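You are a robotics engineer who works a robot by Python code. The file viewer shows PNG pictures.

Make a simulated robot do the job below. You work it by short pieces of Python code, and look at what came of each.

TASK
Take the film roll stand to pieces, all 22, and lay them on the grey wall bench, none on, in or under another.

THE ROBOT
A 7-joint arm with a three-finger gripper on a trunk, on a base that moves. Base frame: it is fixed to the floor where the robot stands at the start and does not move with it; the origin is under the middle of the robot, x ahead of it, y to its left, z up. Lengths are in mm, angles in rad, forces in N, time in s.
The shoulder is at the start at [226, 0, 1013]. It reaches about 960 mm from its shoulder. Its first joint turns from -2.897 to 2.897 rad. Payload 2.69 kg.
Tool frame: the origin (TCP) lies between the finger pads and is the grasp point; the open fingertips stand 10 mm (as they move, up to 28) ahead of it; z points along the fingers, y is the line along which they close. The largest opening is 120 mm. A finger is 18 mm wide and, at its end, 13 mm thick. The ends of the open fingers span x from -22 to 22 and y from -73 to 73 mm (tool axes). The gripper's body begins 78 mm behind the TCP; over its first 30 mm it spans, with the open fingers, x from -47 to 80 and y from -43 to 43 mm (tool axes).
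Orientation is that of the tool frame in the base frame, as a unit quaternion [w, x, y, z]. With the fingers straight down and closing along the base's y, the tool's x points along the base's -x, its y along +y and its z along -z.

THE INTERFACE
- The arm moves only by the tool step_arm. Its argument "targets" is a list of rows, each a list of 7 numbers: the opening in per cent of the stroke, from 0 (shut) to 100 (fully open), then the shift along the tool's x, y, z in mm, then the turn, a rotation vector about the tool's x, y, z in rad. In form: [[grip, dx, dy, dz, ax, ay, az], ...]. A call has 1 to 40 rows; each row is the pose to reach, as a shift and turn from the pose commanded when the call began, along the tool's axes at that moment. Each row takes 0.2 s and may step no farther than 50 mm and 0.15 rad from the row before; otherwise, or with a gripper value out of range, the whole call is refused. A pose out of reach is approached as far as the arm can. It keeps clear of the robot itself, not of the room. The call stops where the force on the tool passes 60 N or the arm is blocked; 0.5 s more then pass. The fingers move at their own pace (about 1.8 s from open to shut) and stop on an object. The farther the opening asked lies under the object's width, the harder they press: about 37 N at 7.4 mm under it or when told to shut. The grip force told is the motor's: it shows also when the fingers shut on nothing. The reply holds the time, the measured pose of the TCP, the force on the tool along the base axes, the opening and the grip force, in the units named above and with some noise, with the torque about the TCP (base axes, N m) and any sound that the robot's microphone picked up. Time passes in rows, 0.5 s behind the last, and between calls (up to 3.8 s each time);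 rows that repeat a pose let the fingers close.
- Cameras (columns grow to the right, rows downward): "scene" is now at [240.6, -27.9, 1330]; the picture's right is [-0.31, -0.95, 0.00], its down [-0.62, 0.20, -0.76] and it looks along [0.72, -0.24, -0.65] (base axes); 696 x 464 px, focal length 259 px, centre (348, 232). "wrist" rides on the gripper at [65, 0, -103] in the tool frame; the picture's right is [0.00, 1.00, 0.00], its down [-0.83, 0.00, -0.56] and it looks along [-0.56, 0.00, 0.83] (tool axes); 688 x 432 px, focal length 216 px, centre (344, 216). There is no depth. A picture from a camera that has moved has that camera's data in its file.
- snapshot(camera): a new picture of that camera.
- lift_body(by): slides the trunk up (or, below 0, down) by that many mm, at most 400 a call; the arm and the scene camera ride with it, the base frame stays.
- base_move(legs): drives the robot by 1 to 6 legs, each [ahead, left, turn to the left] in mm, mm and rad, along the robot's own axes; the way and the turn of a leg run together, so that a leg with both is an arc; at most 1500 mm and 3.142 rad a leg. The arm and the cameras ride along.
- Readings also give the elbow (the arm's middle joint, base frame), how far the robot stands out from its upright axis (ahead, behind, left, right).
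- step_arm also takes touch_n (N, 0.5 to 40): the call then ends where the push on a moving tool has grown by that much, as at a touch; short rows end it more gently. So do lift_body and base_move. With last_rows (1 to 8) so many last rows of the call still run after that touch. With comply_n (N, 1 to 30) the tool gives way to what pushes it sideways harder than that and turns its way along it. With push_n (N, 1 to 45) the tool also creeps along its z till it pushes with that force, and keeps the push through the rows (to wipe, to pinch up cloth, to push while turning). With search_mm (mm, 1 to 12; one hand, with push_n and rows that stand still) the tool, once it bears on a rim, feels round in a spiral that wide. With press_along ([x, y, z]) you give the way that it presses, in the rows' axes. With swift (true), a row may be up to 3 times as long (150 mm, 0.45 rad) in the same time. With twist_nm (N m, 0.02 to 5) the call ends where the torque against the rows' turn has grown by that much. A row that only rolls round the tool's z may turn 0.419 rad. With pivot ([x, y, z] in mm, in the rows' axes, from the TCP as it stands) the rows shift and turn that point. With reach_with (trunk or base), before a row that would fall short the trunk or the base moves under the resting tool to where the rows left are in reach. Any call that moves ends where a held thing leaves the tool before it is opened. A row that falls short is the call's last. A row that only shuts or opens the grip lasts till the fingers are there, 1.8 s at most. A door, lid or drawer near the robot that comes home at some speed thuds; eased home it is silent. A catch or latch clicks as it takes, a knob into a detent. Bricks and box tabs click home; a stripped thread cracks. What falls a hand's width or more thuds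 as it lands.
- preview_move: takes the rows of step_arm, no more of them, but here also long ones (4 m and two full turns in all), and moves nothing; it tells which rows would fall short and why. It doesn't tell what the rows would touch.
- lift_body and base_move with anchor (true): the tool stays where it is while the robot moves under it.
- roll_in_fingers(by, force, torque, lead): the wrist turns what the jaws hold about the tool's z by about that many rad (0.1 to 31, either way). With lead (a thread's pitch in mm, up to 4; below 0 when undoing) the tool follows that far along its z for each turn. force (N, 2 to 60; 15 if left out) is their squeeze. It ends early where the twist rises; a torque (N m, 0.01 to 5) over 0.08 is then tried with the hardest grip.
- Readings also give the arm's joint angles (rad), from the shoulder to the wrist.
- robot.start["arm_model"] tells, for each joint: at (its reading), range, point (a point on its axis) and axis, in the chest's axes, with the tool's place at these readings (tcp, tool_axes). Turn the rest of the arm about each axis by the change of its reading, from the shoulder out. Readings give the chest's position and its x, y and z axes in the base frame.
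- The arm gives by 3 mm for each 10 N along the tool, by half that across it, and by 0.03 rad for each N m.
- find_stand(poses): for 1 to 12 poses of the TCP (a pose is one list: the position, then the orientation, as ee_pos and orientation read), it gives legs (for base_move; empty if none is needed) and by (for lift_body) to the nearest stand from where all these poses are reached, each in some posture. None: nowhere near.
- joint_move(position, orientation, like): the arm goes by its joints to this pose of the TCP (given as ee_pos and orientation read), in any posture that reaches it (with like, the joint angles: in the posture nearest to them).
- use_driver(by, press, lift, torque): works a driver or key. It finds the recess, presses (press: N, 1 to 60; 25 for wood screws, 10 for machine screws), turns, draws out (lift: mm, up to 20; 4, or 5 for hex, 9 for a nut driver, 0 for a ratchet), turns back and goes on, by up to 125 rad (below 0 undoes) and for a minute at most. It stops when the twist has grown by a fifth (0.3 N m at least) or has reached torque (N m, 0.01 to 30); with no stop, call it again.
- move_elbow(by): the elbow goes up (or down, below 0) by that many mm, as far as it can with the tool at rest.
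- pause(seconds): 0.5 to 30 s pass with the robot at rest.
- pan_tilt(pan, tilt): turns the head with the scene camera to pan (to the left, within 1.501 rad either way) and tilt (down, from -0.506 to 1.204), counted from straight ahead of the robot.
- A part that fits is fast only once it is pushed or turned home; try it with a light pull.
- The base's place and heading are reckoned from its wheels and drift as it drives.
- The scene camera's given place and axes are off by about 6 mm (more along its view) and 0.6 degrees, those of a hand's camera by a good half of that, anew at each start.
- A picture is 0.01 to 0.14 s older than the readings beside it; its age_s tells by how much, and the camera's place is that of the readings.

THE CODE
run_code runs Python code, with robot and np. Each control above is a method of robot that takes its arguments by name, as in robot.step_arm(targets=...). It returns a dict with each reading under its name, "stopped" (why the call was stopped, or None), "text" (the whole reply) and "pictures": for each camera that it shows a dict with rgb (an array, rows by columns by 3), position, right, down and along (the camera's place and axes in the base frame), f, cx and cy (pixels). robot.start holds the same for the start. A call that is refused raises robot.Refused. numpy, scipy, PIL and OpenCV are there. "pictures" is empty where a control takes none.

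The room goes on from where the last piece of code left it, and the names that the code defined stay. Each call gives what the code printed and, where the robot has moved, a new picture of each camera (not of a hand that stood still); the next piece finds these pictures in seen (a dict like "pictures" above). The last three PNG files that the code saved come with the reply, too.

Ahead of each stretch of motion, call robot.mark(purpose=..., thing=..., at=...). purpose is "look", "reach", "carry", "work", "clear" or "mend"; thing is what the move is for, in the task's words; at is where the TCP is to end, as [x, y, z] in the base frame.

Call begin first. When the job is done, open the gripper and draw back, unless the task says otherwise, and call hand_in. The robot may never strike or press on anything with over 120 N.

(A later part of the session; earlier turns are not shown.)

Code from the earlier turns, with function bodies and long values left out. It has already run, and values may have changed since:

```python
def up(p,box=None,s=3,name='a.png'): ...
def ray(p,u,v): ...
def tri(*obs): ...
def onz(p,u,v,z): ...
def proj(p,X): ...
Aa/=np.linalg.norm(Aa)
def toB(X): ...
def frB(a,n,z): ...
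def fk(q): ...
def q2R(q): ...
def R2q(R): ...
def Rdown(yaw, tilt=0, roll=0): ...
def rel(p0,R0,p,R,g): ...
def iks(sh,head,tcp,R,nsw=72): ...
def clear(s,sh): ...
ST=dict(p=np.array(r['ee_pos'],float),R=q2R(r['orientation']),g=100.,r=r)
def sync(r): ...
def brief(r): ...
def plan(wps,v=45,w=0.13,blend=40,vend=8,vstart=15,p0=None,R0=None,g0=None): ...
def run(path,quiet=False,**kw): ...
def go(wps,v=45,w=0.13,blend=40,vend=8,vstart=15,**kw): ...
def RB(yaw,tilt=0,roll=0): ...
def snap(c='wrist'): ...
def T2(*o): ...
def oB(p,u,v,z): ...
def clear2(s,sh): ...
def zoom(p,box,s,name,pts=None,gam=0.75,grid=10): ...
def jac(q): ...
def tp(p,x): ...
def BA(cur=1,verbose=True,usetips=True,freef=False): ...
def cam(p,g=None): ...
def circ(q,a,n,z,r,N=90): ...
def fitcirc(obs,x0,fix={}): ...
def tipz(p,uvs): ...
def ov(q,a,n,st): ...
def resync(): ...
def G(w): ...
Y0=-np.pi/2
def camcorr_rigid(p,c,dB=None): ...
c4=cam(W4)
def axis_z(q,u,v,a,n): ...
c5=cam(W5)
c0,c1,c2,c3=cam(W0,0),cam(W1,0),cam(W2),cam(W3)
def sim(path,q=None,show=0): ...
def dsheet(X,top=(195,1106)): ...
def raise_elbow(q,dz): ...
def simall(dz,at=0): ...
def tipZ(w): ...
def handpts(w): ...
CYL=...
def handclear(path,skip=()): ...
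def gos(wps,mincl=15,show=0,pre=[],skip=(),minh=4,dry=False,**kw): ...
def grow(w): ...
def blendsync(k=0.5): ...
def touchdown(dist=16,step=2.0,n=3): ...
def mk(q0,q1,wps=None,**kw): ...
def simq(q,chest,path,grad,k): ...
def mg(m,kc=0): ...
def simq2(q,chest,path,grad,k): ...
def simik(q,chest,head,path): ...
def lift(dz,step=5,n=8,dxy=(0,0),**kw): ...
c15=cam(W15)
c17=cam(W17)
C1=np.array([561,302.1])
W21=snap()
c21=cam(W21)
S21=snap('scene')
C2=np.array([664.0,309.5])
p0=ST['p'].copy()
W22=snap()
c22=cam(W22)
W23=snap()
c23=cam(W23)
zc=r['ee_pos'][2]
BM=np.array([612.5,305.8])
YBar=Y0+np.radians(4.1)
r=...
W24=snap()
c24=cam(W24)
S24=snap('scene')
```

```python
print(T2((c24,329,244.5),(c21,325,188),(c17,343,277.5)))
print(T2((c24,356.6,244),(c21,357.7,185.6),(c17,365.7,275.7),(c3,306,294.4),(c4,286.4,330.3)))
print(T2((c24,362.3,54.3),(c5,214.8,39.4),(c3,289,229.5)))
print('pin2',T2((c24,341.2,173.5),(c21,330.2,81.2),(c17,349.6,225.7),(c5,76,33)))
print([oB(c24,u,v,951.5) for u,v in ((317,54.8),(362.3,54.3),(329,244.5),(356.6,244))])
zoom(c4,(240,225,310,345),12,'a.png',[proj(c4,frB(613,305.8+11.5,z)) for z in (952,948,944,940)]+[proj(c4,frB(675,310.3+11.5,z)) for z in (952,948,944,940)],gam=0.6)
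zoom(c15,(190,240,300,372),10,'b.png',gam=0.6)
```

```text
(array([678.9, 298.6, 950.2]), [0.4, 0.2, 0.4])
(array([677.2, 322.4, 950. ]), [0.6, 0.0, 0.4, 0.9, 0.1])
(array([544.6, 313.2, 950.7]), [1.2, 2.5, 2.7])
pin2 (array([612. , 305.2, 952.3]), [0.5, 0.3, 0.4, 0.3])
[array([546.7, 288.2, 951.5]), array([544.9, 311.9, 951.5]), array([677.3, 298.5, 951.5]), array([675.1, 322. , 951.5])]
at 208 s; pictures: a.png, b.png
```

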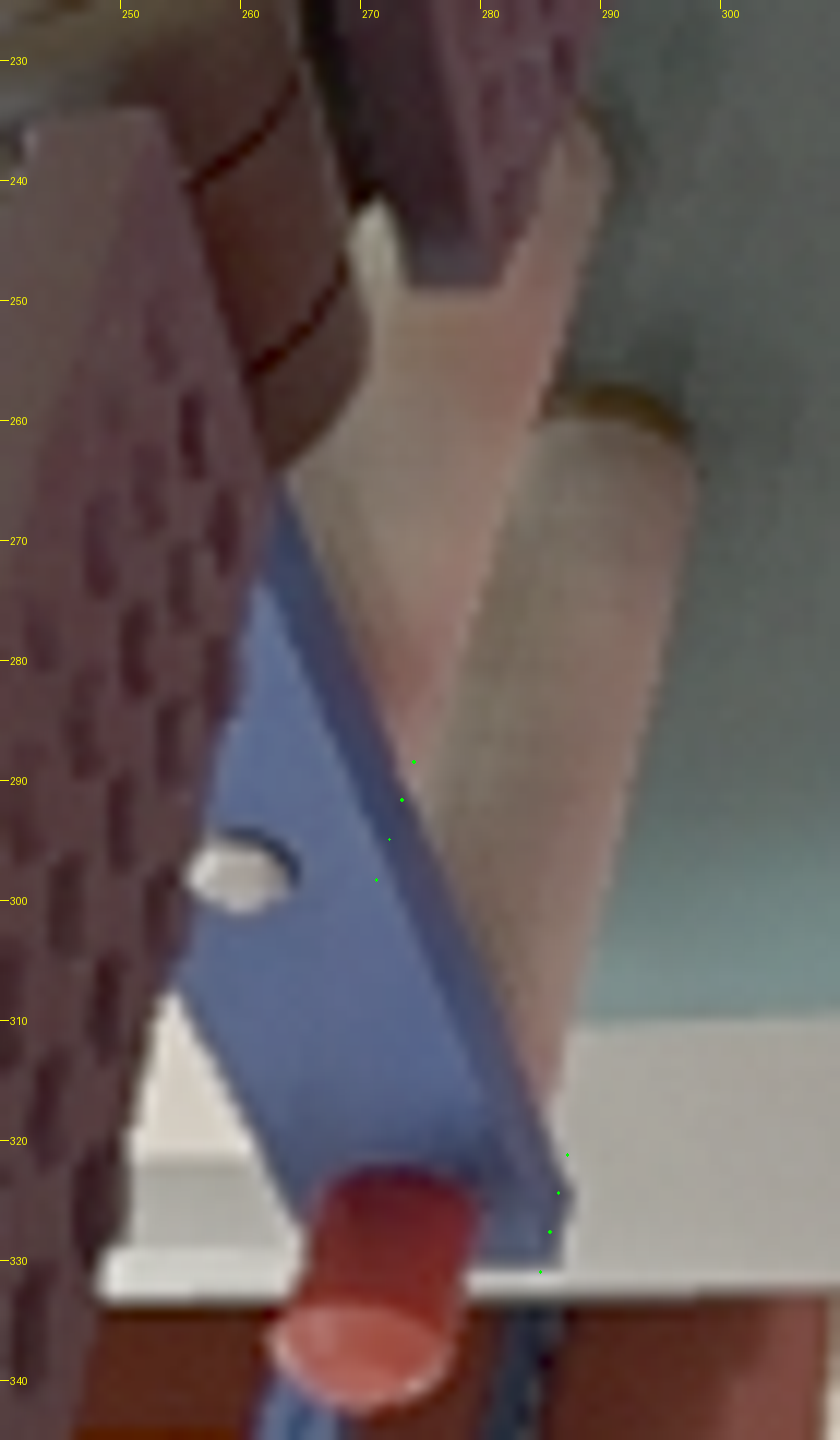

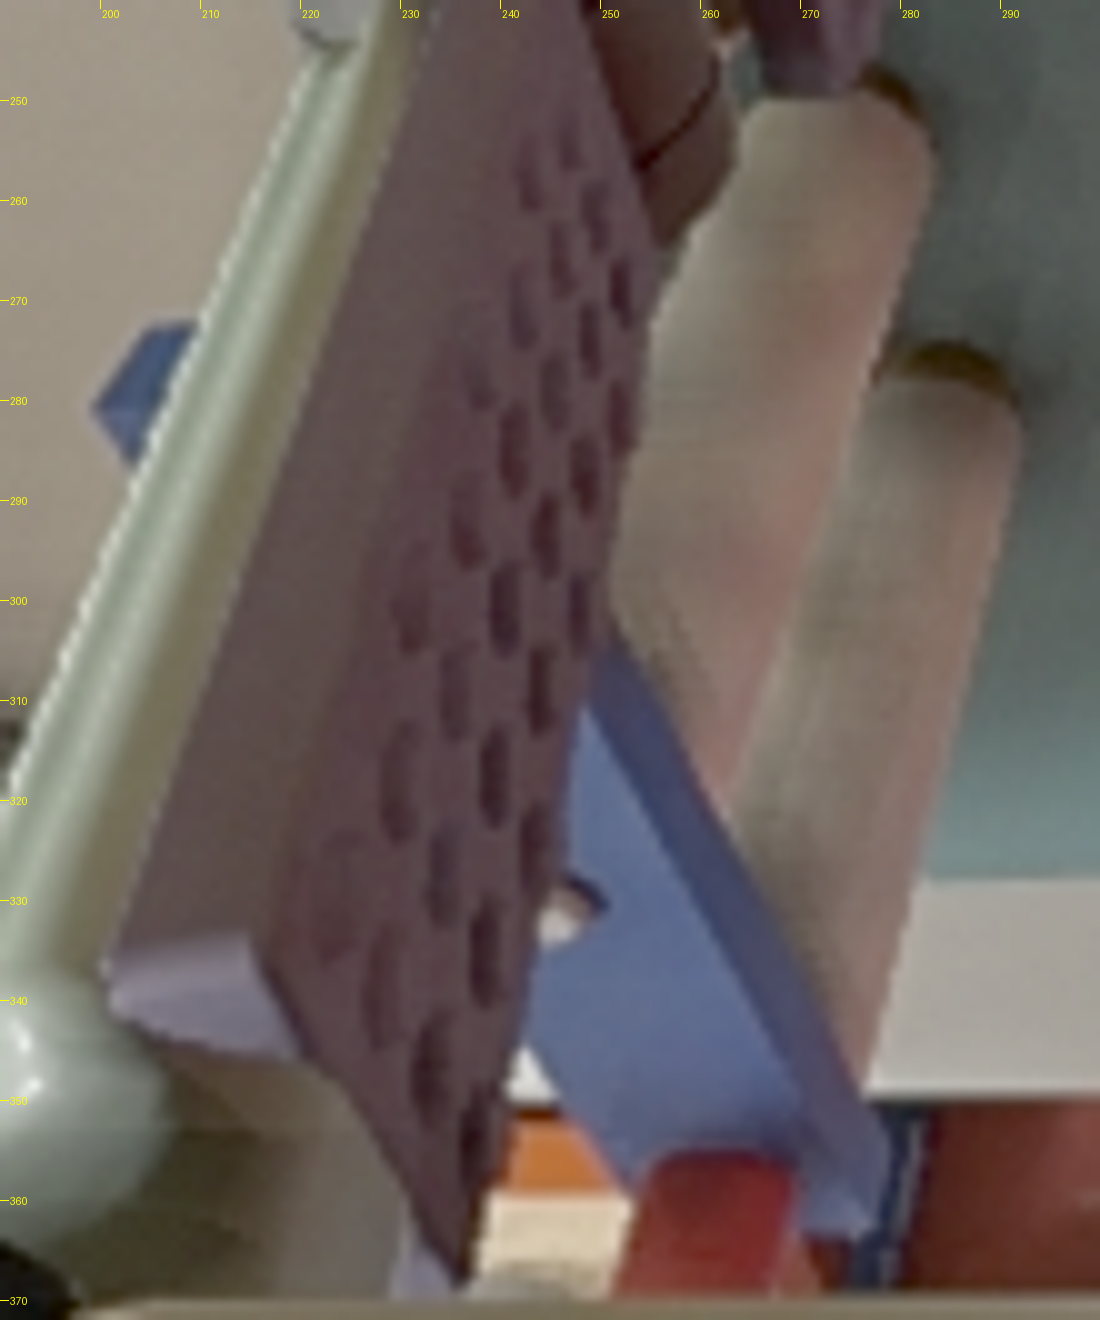

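```python
BM=np.array([611.9,305.3]);YBar=Y0+np.radians(4.5)
r=gos([(frB(*BM,972.8),RB(YBar),G(35))],skip=('r1','r2','r3'),vend=10)
r=run(grow(17));ST['hold']=24
robot.mark(purpose="carry",thing="blue bar",at=list(frB(129,43,870)))
r=lift(24,step=4,n=8)
W25=snap();c25=cam(W25);zoom(c25,(280,20,410,300),5,'a.png')
```

```text
rows 2 min arm clearance 26 end 26 ik err 0.0 pred elbow [ 716.8  -31.8 1129.5] {}
t 208.8 B [610.7 307.3 972.6] z-axis [ 0.002 -0.003 -1.   ] yaw -1.488 F [0.1, -0.8, -0.1] T [0.0, -0.01, -0.01] w 35.2 gf 0.2 elb [ 714.9  -30.  1124.5] q [1.382, 1.803, -1.393, 1.367, -1.377, 1.785, -1.248] trunk 1.0  
   > joints allow a turn about the tool's z of: [3.491, -1.745]
   err [ 2.3  0.4 -0.2] [-0.0032 -0.0024 -0.0039]
t 210.0 B [610.9 307.2 972.8] z-axis [ 0.002 -0.003 -1.   ] yaw -1.491 F [0.2, 0.4, -0.6] T [0.01, 0.02, 0.04] w 24.1 gf 36.5 elb [ 716.1  -30.9 1126.4] q [1.382, 1.803, -1.393, 1.367, -1.377, 1.785, -1.248] trunk 1.0  
   > mean force: [-0.24, -0.1, 0.09]
   > joints allow a turn about the tool's z of: [3.491, -1.745]
   err [2.1 0.3 0. ] [-0.0032 -0.0024 -0.0011]
t 211.7 B [612.2 306.5 998.2] z-axis [ 0.002 -0.003 -1.   ] yaw -1.491 F [0.7, 0.3, -0.4] T [0.0, 0.02, 0.04] w 24.1 gf 35.7 elb [ 711.1  -29.  1137.6] q [1.368, 1.836, -1.374, 1.326, -1.356, 1.819, -1.262] trunk 1.0  
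   > joints allow a turn about the tool's z of: [2.967, -1.745]
   err [ 1.  -0.7  1.4] [-0.0032 -0.0024 -0.0011]
at 212 s; pictures: scene, wrist, a.png
```

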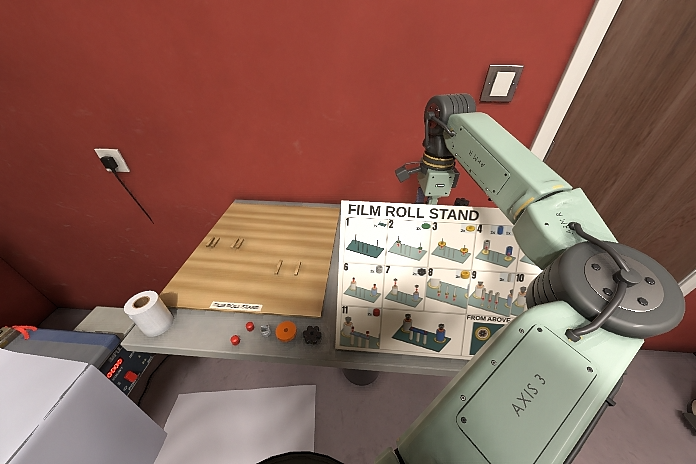

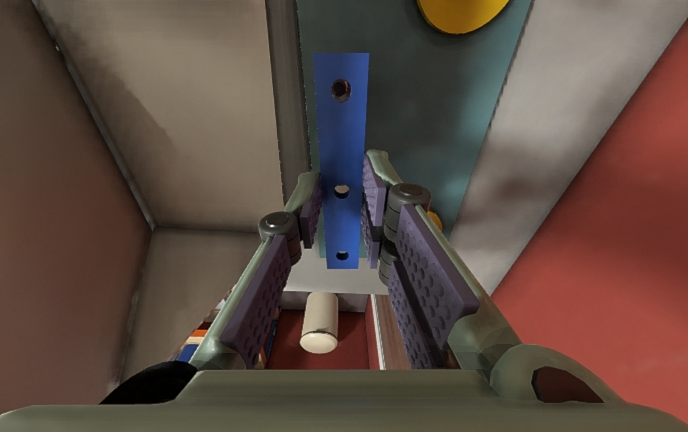

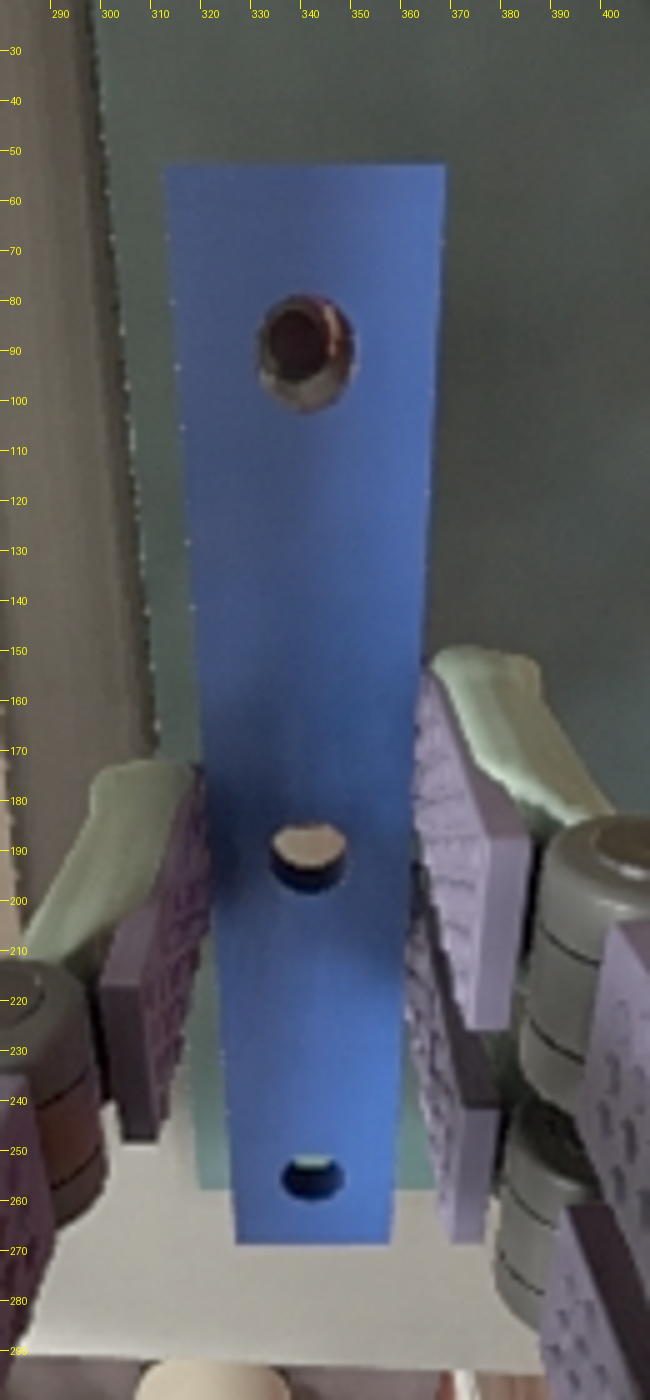

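```python
p0=ST['p'].copy()
r=run([(p0+np.array([0,0,dz])-Aa*da,ST['R'],ST['g']) for da,dz in ((1,4),(4,8),(8,11),(13,13))],touch_n=4)
assert not r['stopped']
blendsync()
r=gos([(frB(300,300,1015),RB(Y0),None),(frB(131,52,965),None,None),(frB(129,43,882),None,None)],blend=[80,30],vstart=25)
blendsync();W26=snap();c26=cam(W26);S26=snap('scene')
zoom(c26,(240,0,440,300),4,'a.png',[proj(c26,frB(129+x,43+y,840)) for x in np.linspace(-66,66,23) for y in (-12,12)]);zoom(S26,(100,270,350,380),5,'b.png')
```

```text
t 213.0 B [ 600.2  305.6 1010.4] z-axis [ 0.002 -0.003 -1.   ] yaw -1.488 F [0.6, -0.6, 0.9] T [0.01, 0.0, -0.01] w 24.1 gf 36.0 elb [ 707.5  -23.3 1143.4] q [1.353, 1.855, -1.361, 1.326, -1.339, 1.834, -1.239] trunk 1.0  
   > joints allow a turn about the tool's z of: [2.618, -1.745]
   err [-0.2 -1.3  0.6] [-0.0032 -0.0024 -0.0039]
rows 17 min arm clearance 23 end 23 ik err 0.0 pred elbow [ 486.    98.3 1136.2] {'r1': 20}
t 216.7 B [126.5  44.4 880. ] z-axis [-0.006  0.001 -1.   ] yaw -1.567 F [-0.4, 0.5, -0.3] T [0.01, -0.03, -0.04] w 24.1 gf 35.4 elb [ 480.8   99.7 1131. ] q [0.6, 1.834, -1.511, 2.042, -1.306, 1.504, 0.244] trunk 1.0  
   > joints allow a turn about the tool's z of: [2.793, -3.316]
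   err [ 2.2  1.8 -2. ] [ 0.0056 -0.0011 -0.0036]
at 217 s; pictures: scene, wrist, a.png, b.png
```

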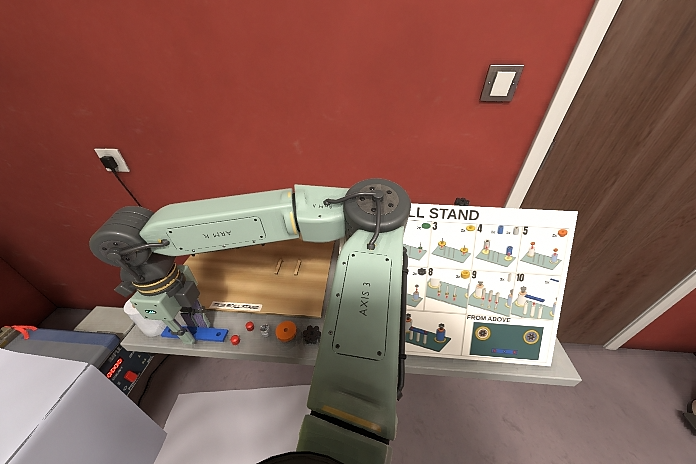

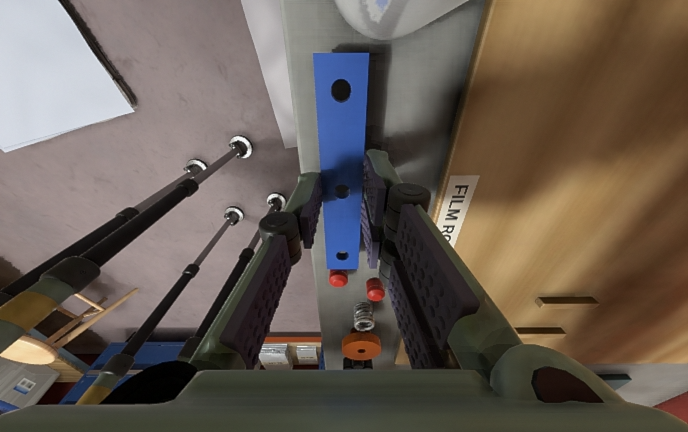

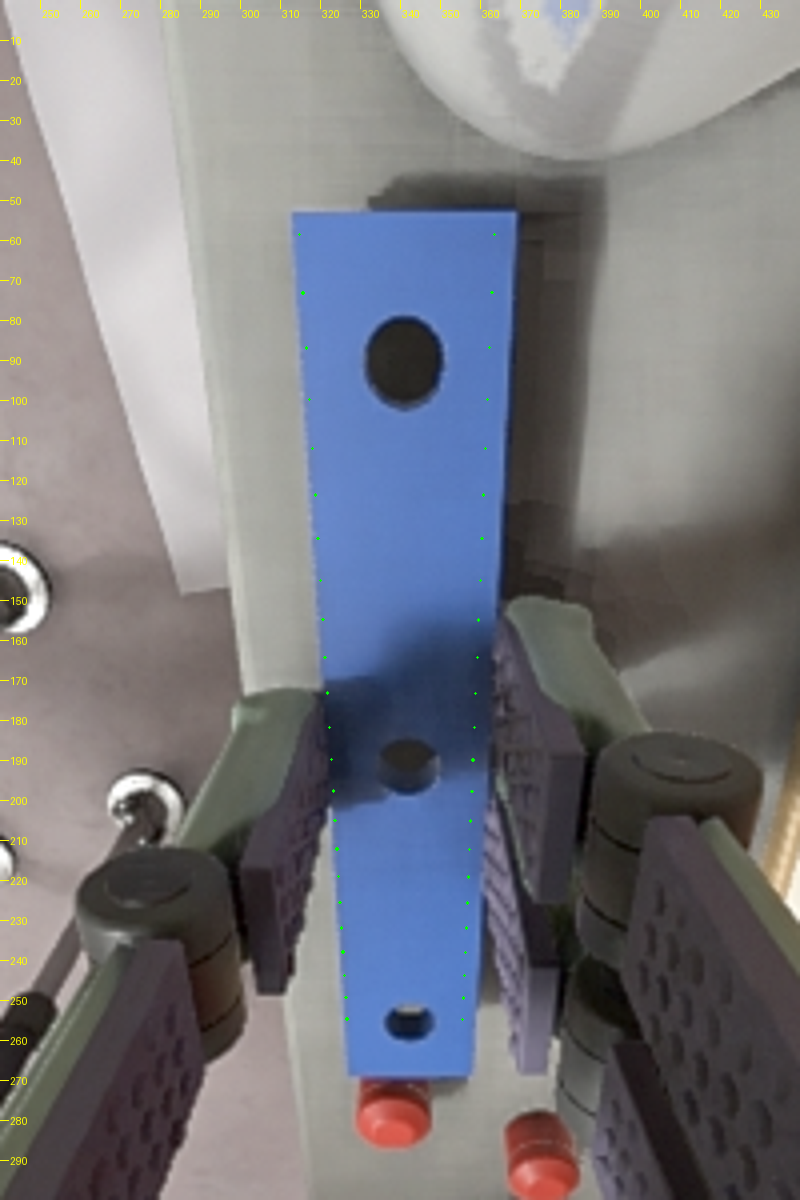

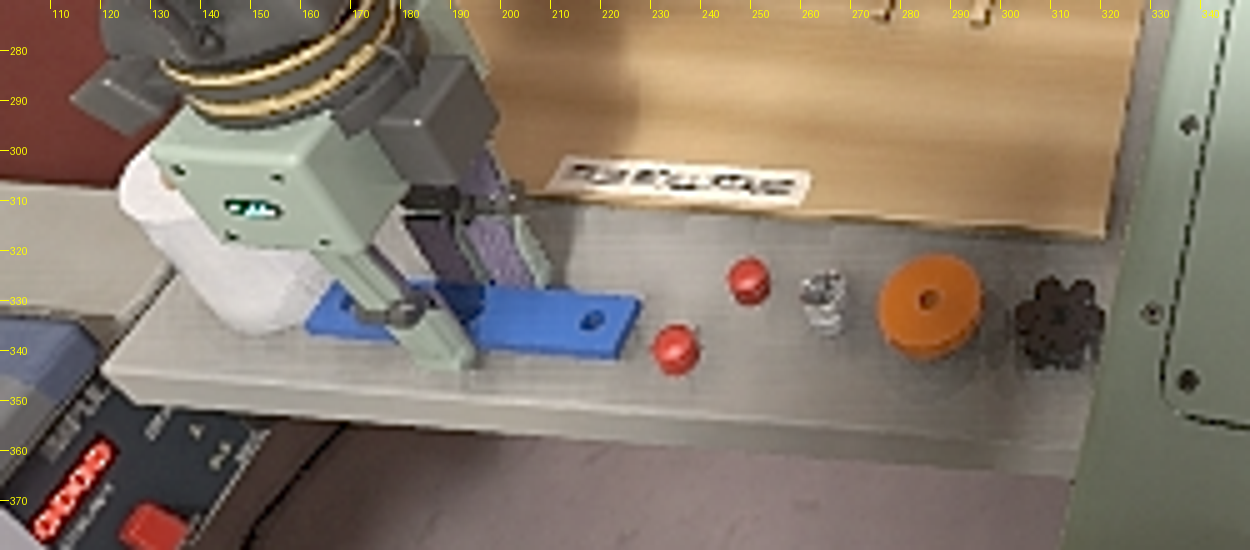

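```python
r=touchdown(18,2.0,2.5)
assert r['stopped']
robot.mark(purpose="clear",thing="blue bar",at=list(frB(129,43,905)))
ST['hold']=0;zc=r['ee_pos'][2]
r=run(grow(35),quiet=True)
R1=np.array([560.6,301.3]);R2=np.array([612,305.3]);R3=np.array([663.4,309.4])
CYL['r1']=(*R1,12,961);CYL['r2']=(*R2,12,953);CYL['r3']=(*R3,12,961)
robot.mark(purpose="reach",thing="first roller",at=list(frB(*R1,952)))
r=gos([(frB(129,44,zc+40),RB(Y0),None),(frB(320,305,1022),None,G(37)),(frB(525,301,1015),None,None),(frB(*R1,1000),None,None)],blend=[14,80,22])
blendsync()
W27=snap();c27=cam(W27);S27=snap('scene')
zoom(c27,(280,110,410,310),6,'a.png',sum([ov(c27,*R_,[(942.5,12)]) for R_ in (R1,R2,R3)],[]));zoom(S27,(100,270,350,380),5,'b.png')
pp=gos([(frB(*R1,952),RB(Y0),G(37))],skip=('r1',),vend=10,dry=True)
```

```text
t 218.9 B [129.2  44.9 868.7] z-axis [-0.004 -0.001 -1.   ] yaw -1.567 F [0.3, -0.5, 0.0] T [0.04, -0.03, -0.01] w 24.1 gf 35.8 elb [ 483.6  103.3 1126.6] q [0.606, 1.822, -1.531, 2.054, -1.326, 1.491, 0.248] trunk 1.0 STOP stopped in row 9: the force on the tool changed by as much as was asked; the commanded pose now lies on the row's line, as far along as the tool got
   > joints allow a turn about the tool's z of: [2.793, -3.316]
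   > stopped in row 9: the force on the tool changed by as much as was asked; the commanded pose now lies on the row's line, as far along as the tool got
rows 17 min arm clearance 23 end 52 ik err 0.0 pred elbow [ 699.1  -22.7 1153.9] {'r1': 13, 'r2': 28}
t 223.3 B [561.1 299.  999.8] z-axis [ 0.003  0.002 -1.   ] yaw -1.57 F [0.8, 0.1, -0.2] T [0.01, 0.02, -0.03] w 36.5 gf 0.1 elb [ 702.   -19.8 1146.6] q [1.34, 1.866, -1.381, 1.414, -1.299, 1.794, -1.061] trunk 1.0  
   > joints allow a turn about the tool's z of: [2.094, -1.92]
   err [-2.3  0.4 -0.2] [-0.0022  0.0033 -0.0008]
rows 3 min arm clearance 11 end 11 ik err 0.0 pred elbow [ 710.   -22.  1124.5] {'r2': 20}
at 223 s; pictures: scene, wrist, a.png, b.png
```

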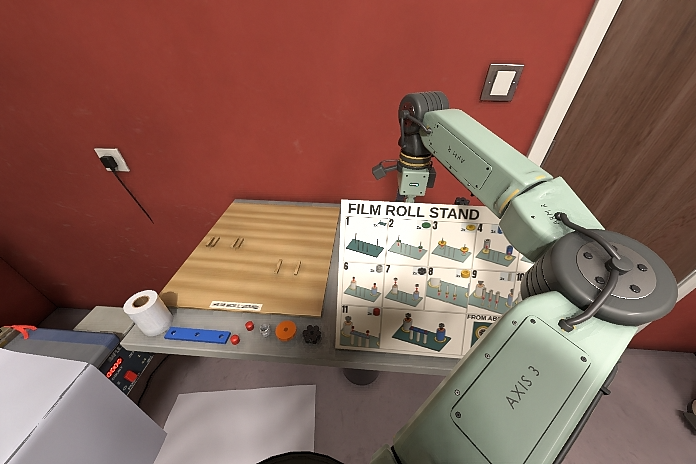

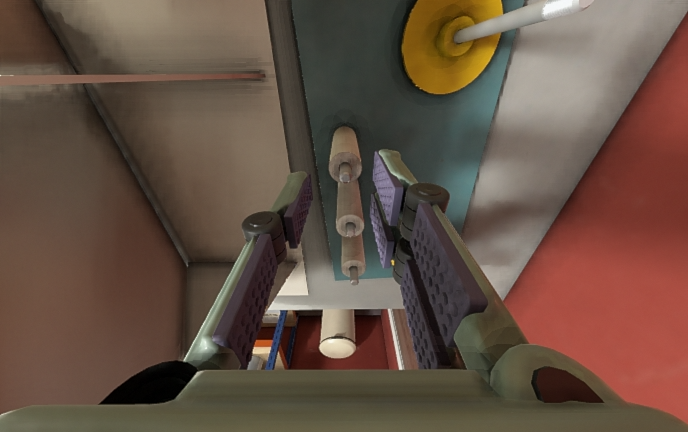

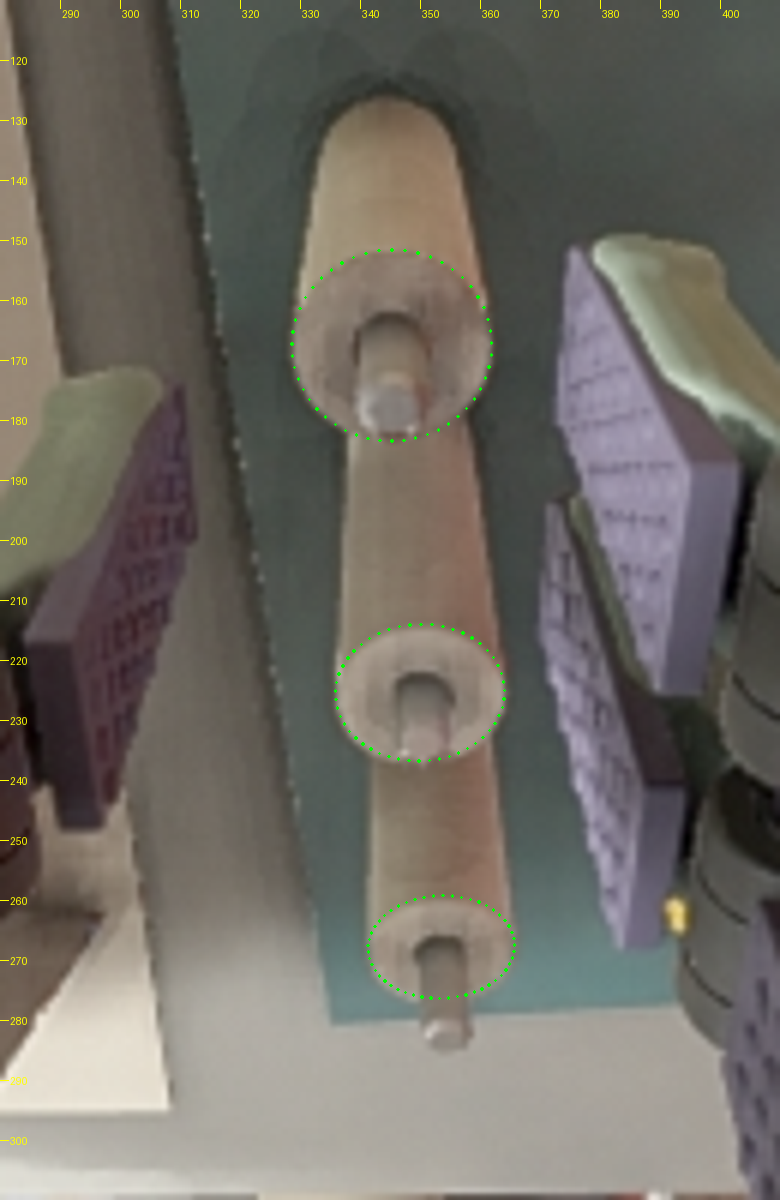

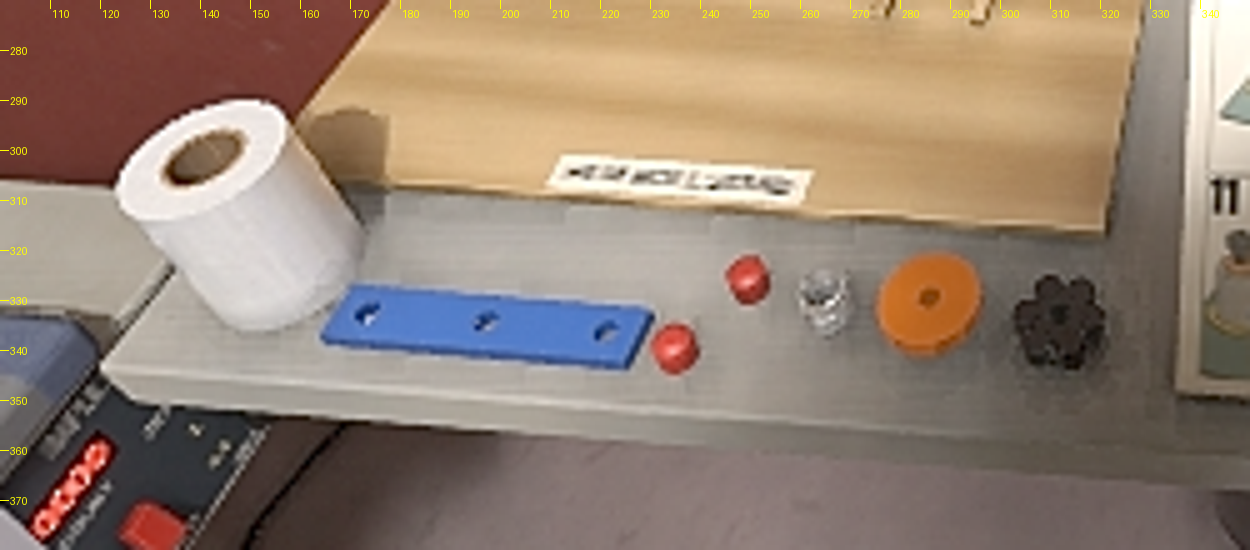

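```python
r=robot.move_elbow(by=60);ST['r']=r;brief(r)
r=gos([(frB(*R1,954),RB(Y0),G(37))],skip=('r1',),vend=12,vstart=22)
r=run(grow(17));ST['hold']=24
robot.mark(purpose="carry",thing="first roller",at=list(frB(92,82,941)))
r=lift(116,step=5,n=9)
W28=snap();c28=cam(W28);S28=snap('scene');zoom(c28,(280,80,410,280),5,'a.png');zoom(S28,(350,100,500,230),6,'b.png')
```

```text
t 224.2 B [561.1 298.9 999.8] z-axis [ 0.002  0.001 -1.   ] yaw -1.572 F [-0.5, 0.2, -1.2] T [0.01, -0.01, -0.02] w 36.5 gf 0.0 elb [ 691.4  -35.7 1193.5] q [1.358, 2.023, -1.564, 1.415, -1.124, 1.646, -1.117] trunk 1.0  
rows 3 min arm clearance 27 end 27 ik err 0.0 pred elbow [ 702.2  -30.1 1158.4] {'r2': 20}
t 225.3 B [561.6 301.8 955.4] z-axis [ 0.002  0.004 -1.   ] yaw -1.57 F [0.0, 0.9, 0.2] T [-0.01, 0.03, 0.0] w 36.5 gf 0.1 elb [ 700.2  -29.1 1164.4] q [1.363, 1.936, -1.566, 1.468, -1.208, 1.613, -1.08] trunk 1.0  
   > joints allow a turn about the tool's z of: [1.047, -1.92]
   err [ 0.1 -1.1  1.4] [-0.0006  0.0044 -0.0008]
t 226.3 B [561.9 302.2 955.3] z-axis [ 0.002  0.004 -1.   ] yaw -1.57 F [-1.0, -0.4, -0.3] T [-0.02, -0.03, 0.0] w 22.5 gf 21.3 elb [ 700.2  -29.1 1164.4] q [1.361, 1.936, -1.566, 1.466, -1.208, 1.613, -1.08] trunk 1.0  
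   > mean force: [-0.49, 0.16, 0.2]
   > joints allow a turn about the tool's z of: [1.047, -1.92]
   err [ 0.3 -1.5  1.3] [-0.0006  0.0044 -0.0008]
t 231.5 B [ 560.2  300.1 1070.5] z-axis [ 0.002  0.004 -1.   ] yaw -1.57 F [0.0, -0.4, -1.0] T [-0.02, -0.04, -0.01] w 22.5 gf 21.7 elb [ 678.6  -22.1 1201.7] q [1.304, 2.035, -1.426, 1.269, -1.155, 1.831, -1.138] trunk 1.0  
   > joints allow a turn about the tool's z of: [0.349, -1.92]
   err [-1.   0.8  0.5] [-0.0006  0.0044 -0.0008]
at 232 s; pictures: scene, wrist, a.png, b.png
```

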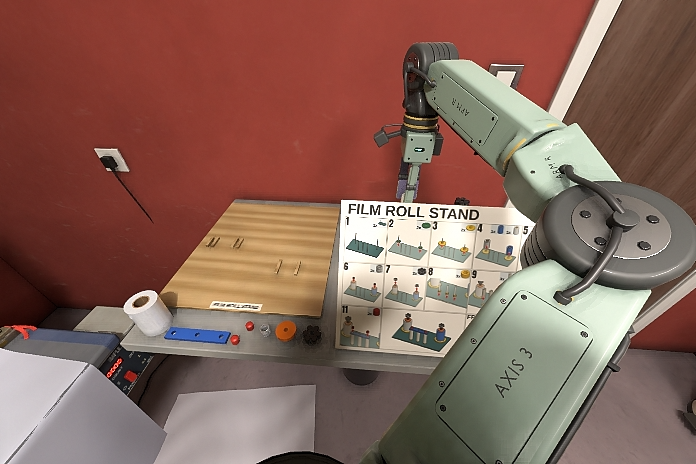

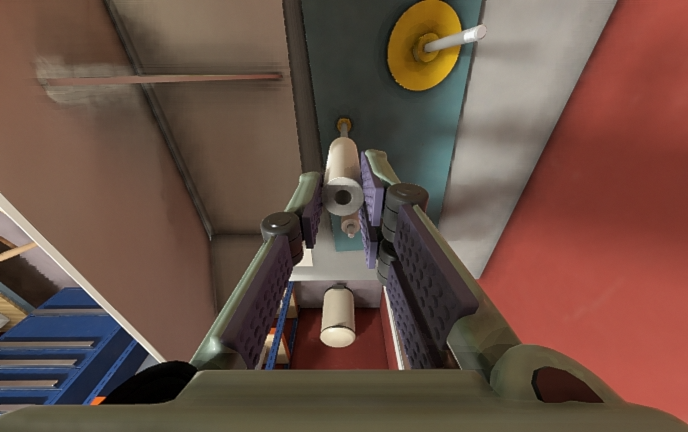

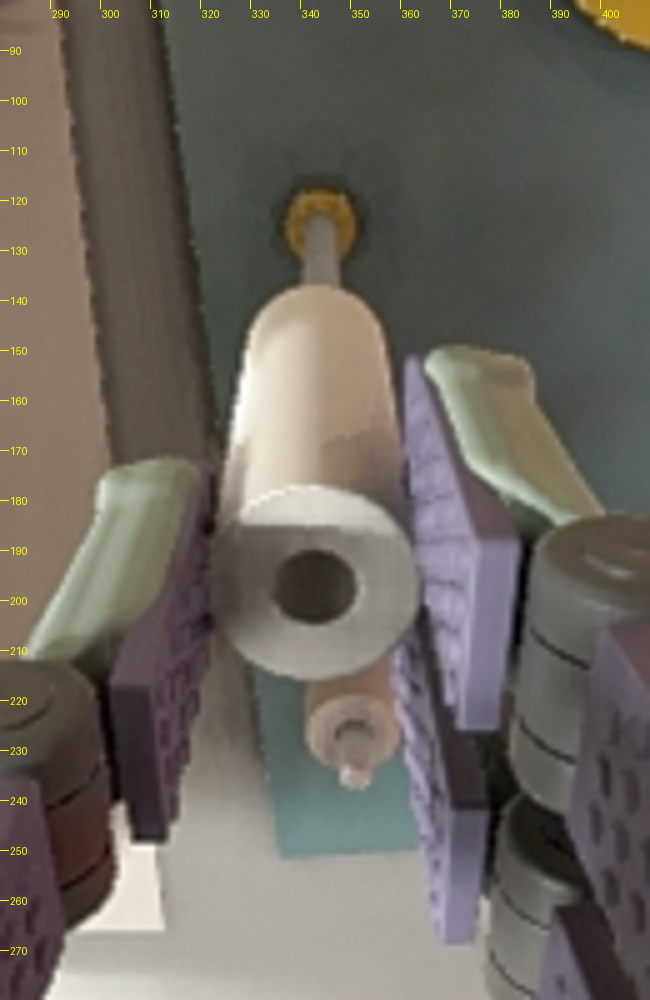

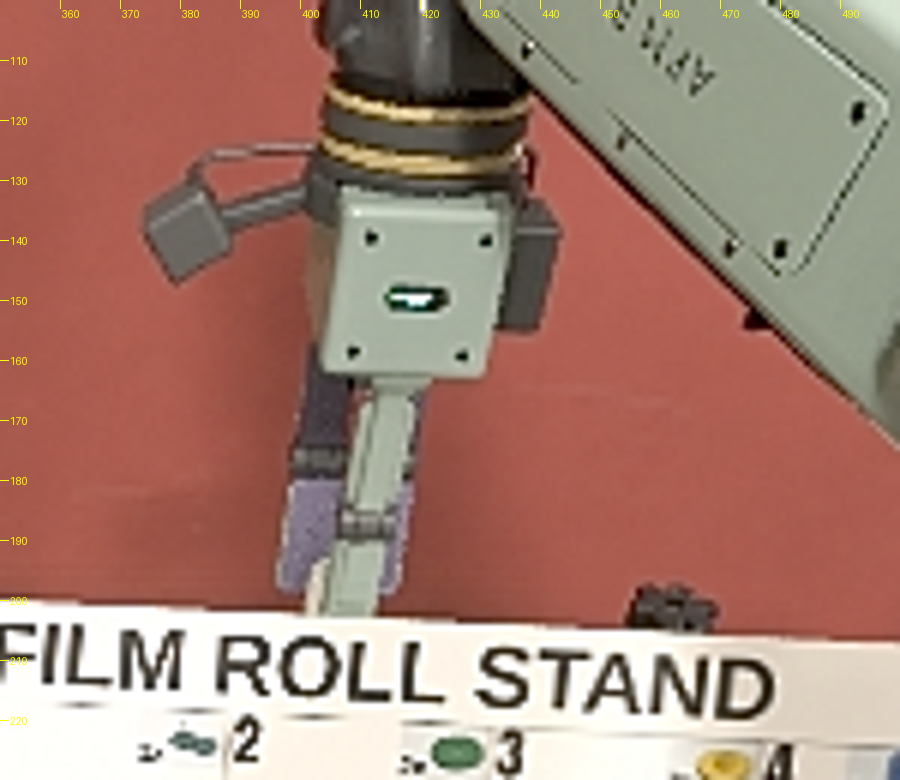

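```python
def toolz(p,u,v,x):
    q=cam(p);o,d=ray(q,u,v);o=p['R'].T@(o-p['tcp']);d=p['R'].T@d;return (o+d*(x-o[0])/d[0]).round(1)
print(toolz(W28,343,137,12),toolz(W28,343,197.3,0))
blendsync();CYL['r1']=(*R1,4,961)
r=gos([(frB(*R1,1086),RB(Y0),None),(frB(300,300,1080),None,None),(frB(96,88,1005),None,None),(frB(92,82,954),None,None)],blend=[8,80,30])
blendsync();W29=snap();c29=cam(W29);S29=snap('scene')
zoom(c29,(240,30,440,260),5,'a.png',ov(c29,92,82,[(840,12)]));zoom(S29,(100,250,300,370),6,'b.png')
```

```text
[12.   0.4 99. ] [ 0.   0.6 14.4]
rows 17 min arm clearance 31 end 31 ik err 0.0 pred elbow [ 451.2   96.9 1149.5] {'rollL': 23}
t 235.4 B [ 91.8  84.1 954.9] z-axis [-0.001 -0.006 -1.   ] yaw -1.572 F [0.3, 0.3, -0.8] T [0.03, -0.01, -0.02] w 22.5 gf 21.2 elb [ 455.    95.  1163.6] q [0.511, 1.916, -1.443, 1.791, -1.204, 1.62, 0.117] trunk 1.0  
   > joints allow a turn about the tool's z of: [2.967, -3.142]
   err [ 2.  -0.6  0.9] [-0.0011 -0.0056  0.0008]
at 235 s; pictures: scene, wrist, a.png, b.png
```

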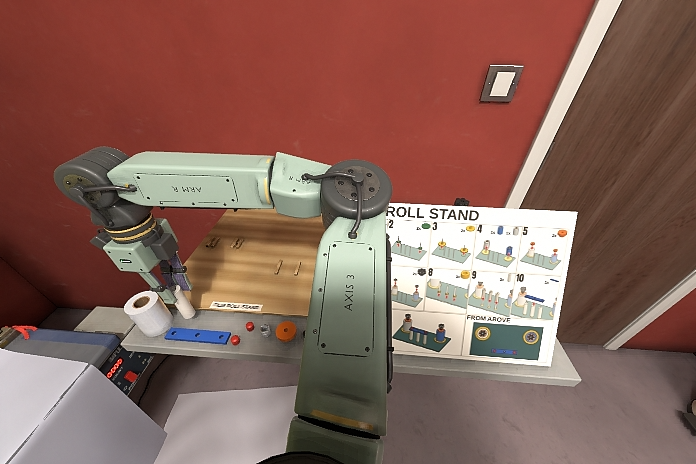

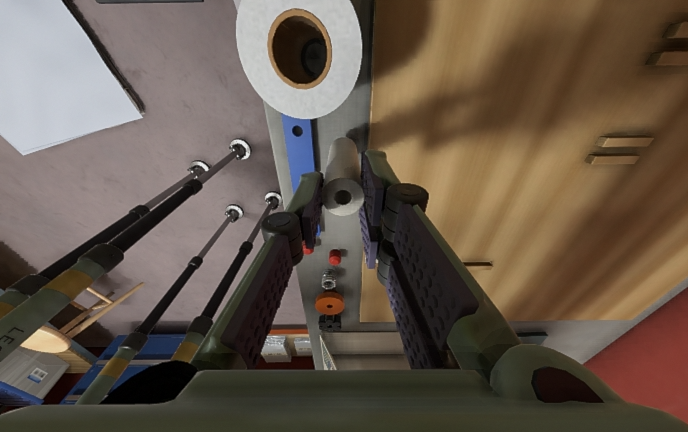

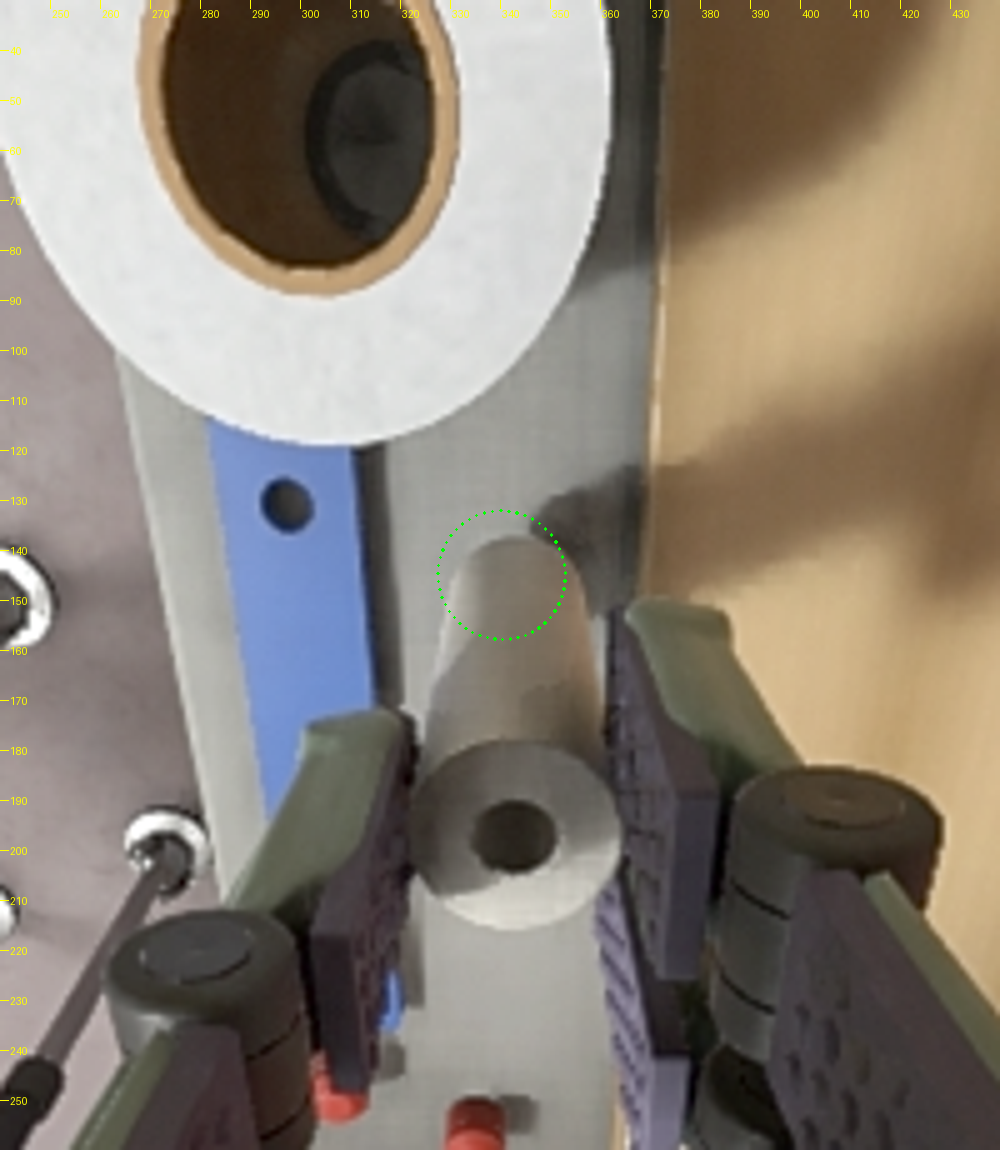

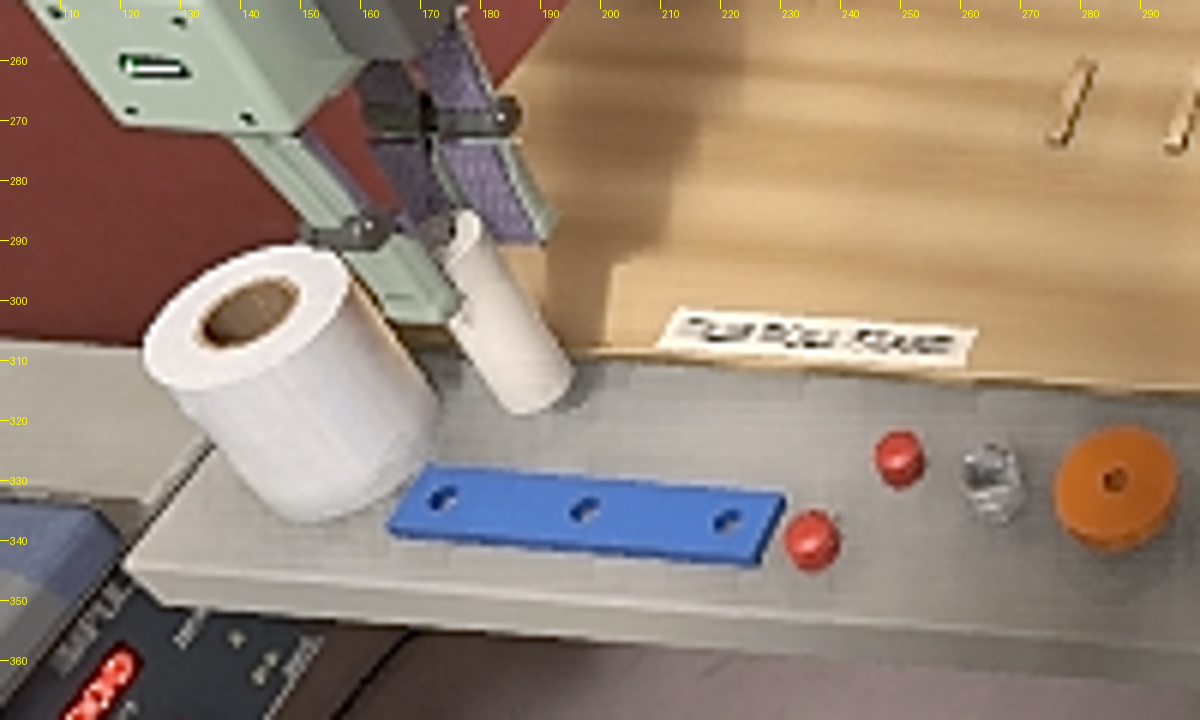

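```python
r=touchdown(24,2.0,2.5)
assert r['stopped']
robot.mark(purpose="clear",thing="first roller",at=list(frB(92,82,980)))
ST['hold']=0;zc=r['ee_pos'][2];pB=toB(ST['p'])
r=run(grow(37),quiet=True)
CYL['rol1']=(92,83,12,927)
robot.mark(purpose="reach",thing="second roller",at=list(frB(*R2,954)))
r=gos([(frB(pB[0],pB[1],zc+42),RB(Y0),None),(frB(320,305,1025),None,G(37)),(frB(578,304,1015),None,None),(frB(*R2,996),None,None)],blend=[14,80,22],skip=('rol1',))
blendsync()
W30=snap();c30=cam(W30);S30=snap('scene')
zoom(c30,(280,40,410,280),5,'a.png',sum([ov(c30,*R_,[(942.5,12)]) for R_ in (R2,R3)],[]));zoom(S30,(100,250,350,380),5,'b.png')
```

```text
t 237.9 B [ 92.3  84.7 936.1] z-axis [-0.002 -0.004 -1.   ] yaw -1.572 F [0.3, 0.0, 0.1] T [0.01, -0.01, 0.03] w 22.5 gf 21.9 elb [ 454.4   97.7 1154.3] q [0.513, 1.895, -1.47, 1.81, -1.23, 1.593, 0.124] trunk 0.0 STOP stopped in row 10: the force on the tool changed by as much as was asked; the commanded pose now lies on the row's line, as far along as the tool got
   > joints allow a turn about the tool's z of: [2.967, -3.142]
   > stopped in row 10: the force on the tool changed by as much as was asked; the commanded pose now lies on the row's line, as far along as the tool got
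rows 17 min arm clearance 42 end 49 ik err 0.0 pred elbow [ 710.7  -33.5 1152.2] {'r1': 27, 'r2': 16, 'r3': 22, 'rollL': 28}
t 242.5 B [616.4 306.  996.7] z-axis [-0.003  0.001 -1.   ] yaw -1.572 F [-0.3, -0.3, 0.2] T [-0.01, 0.03, -0.02] w 37.1 gf 0.1 elb [ 711.4  -28.5 1140.7] q [1.375, 1.852, -1.393, 1.323, -1.335, 1.808, -1.192] trunk 0.0  
   > joints allow a turn about the tool's z of: [2.618, -1.745]
   err [-0.9 -4.3  0.7] [ 0.0028 -0.0005  0.0008]
at 243 s; pictures: scene, wrist, a.png, b.png
```

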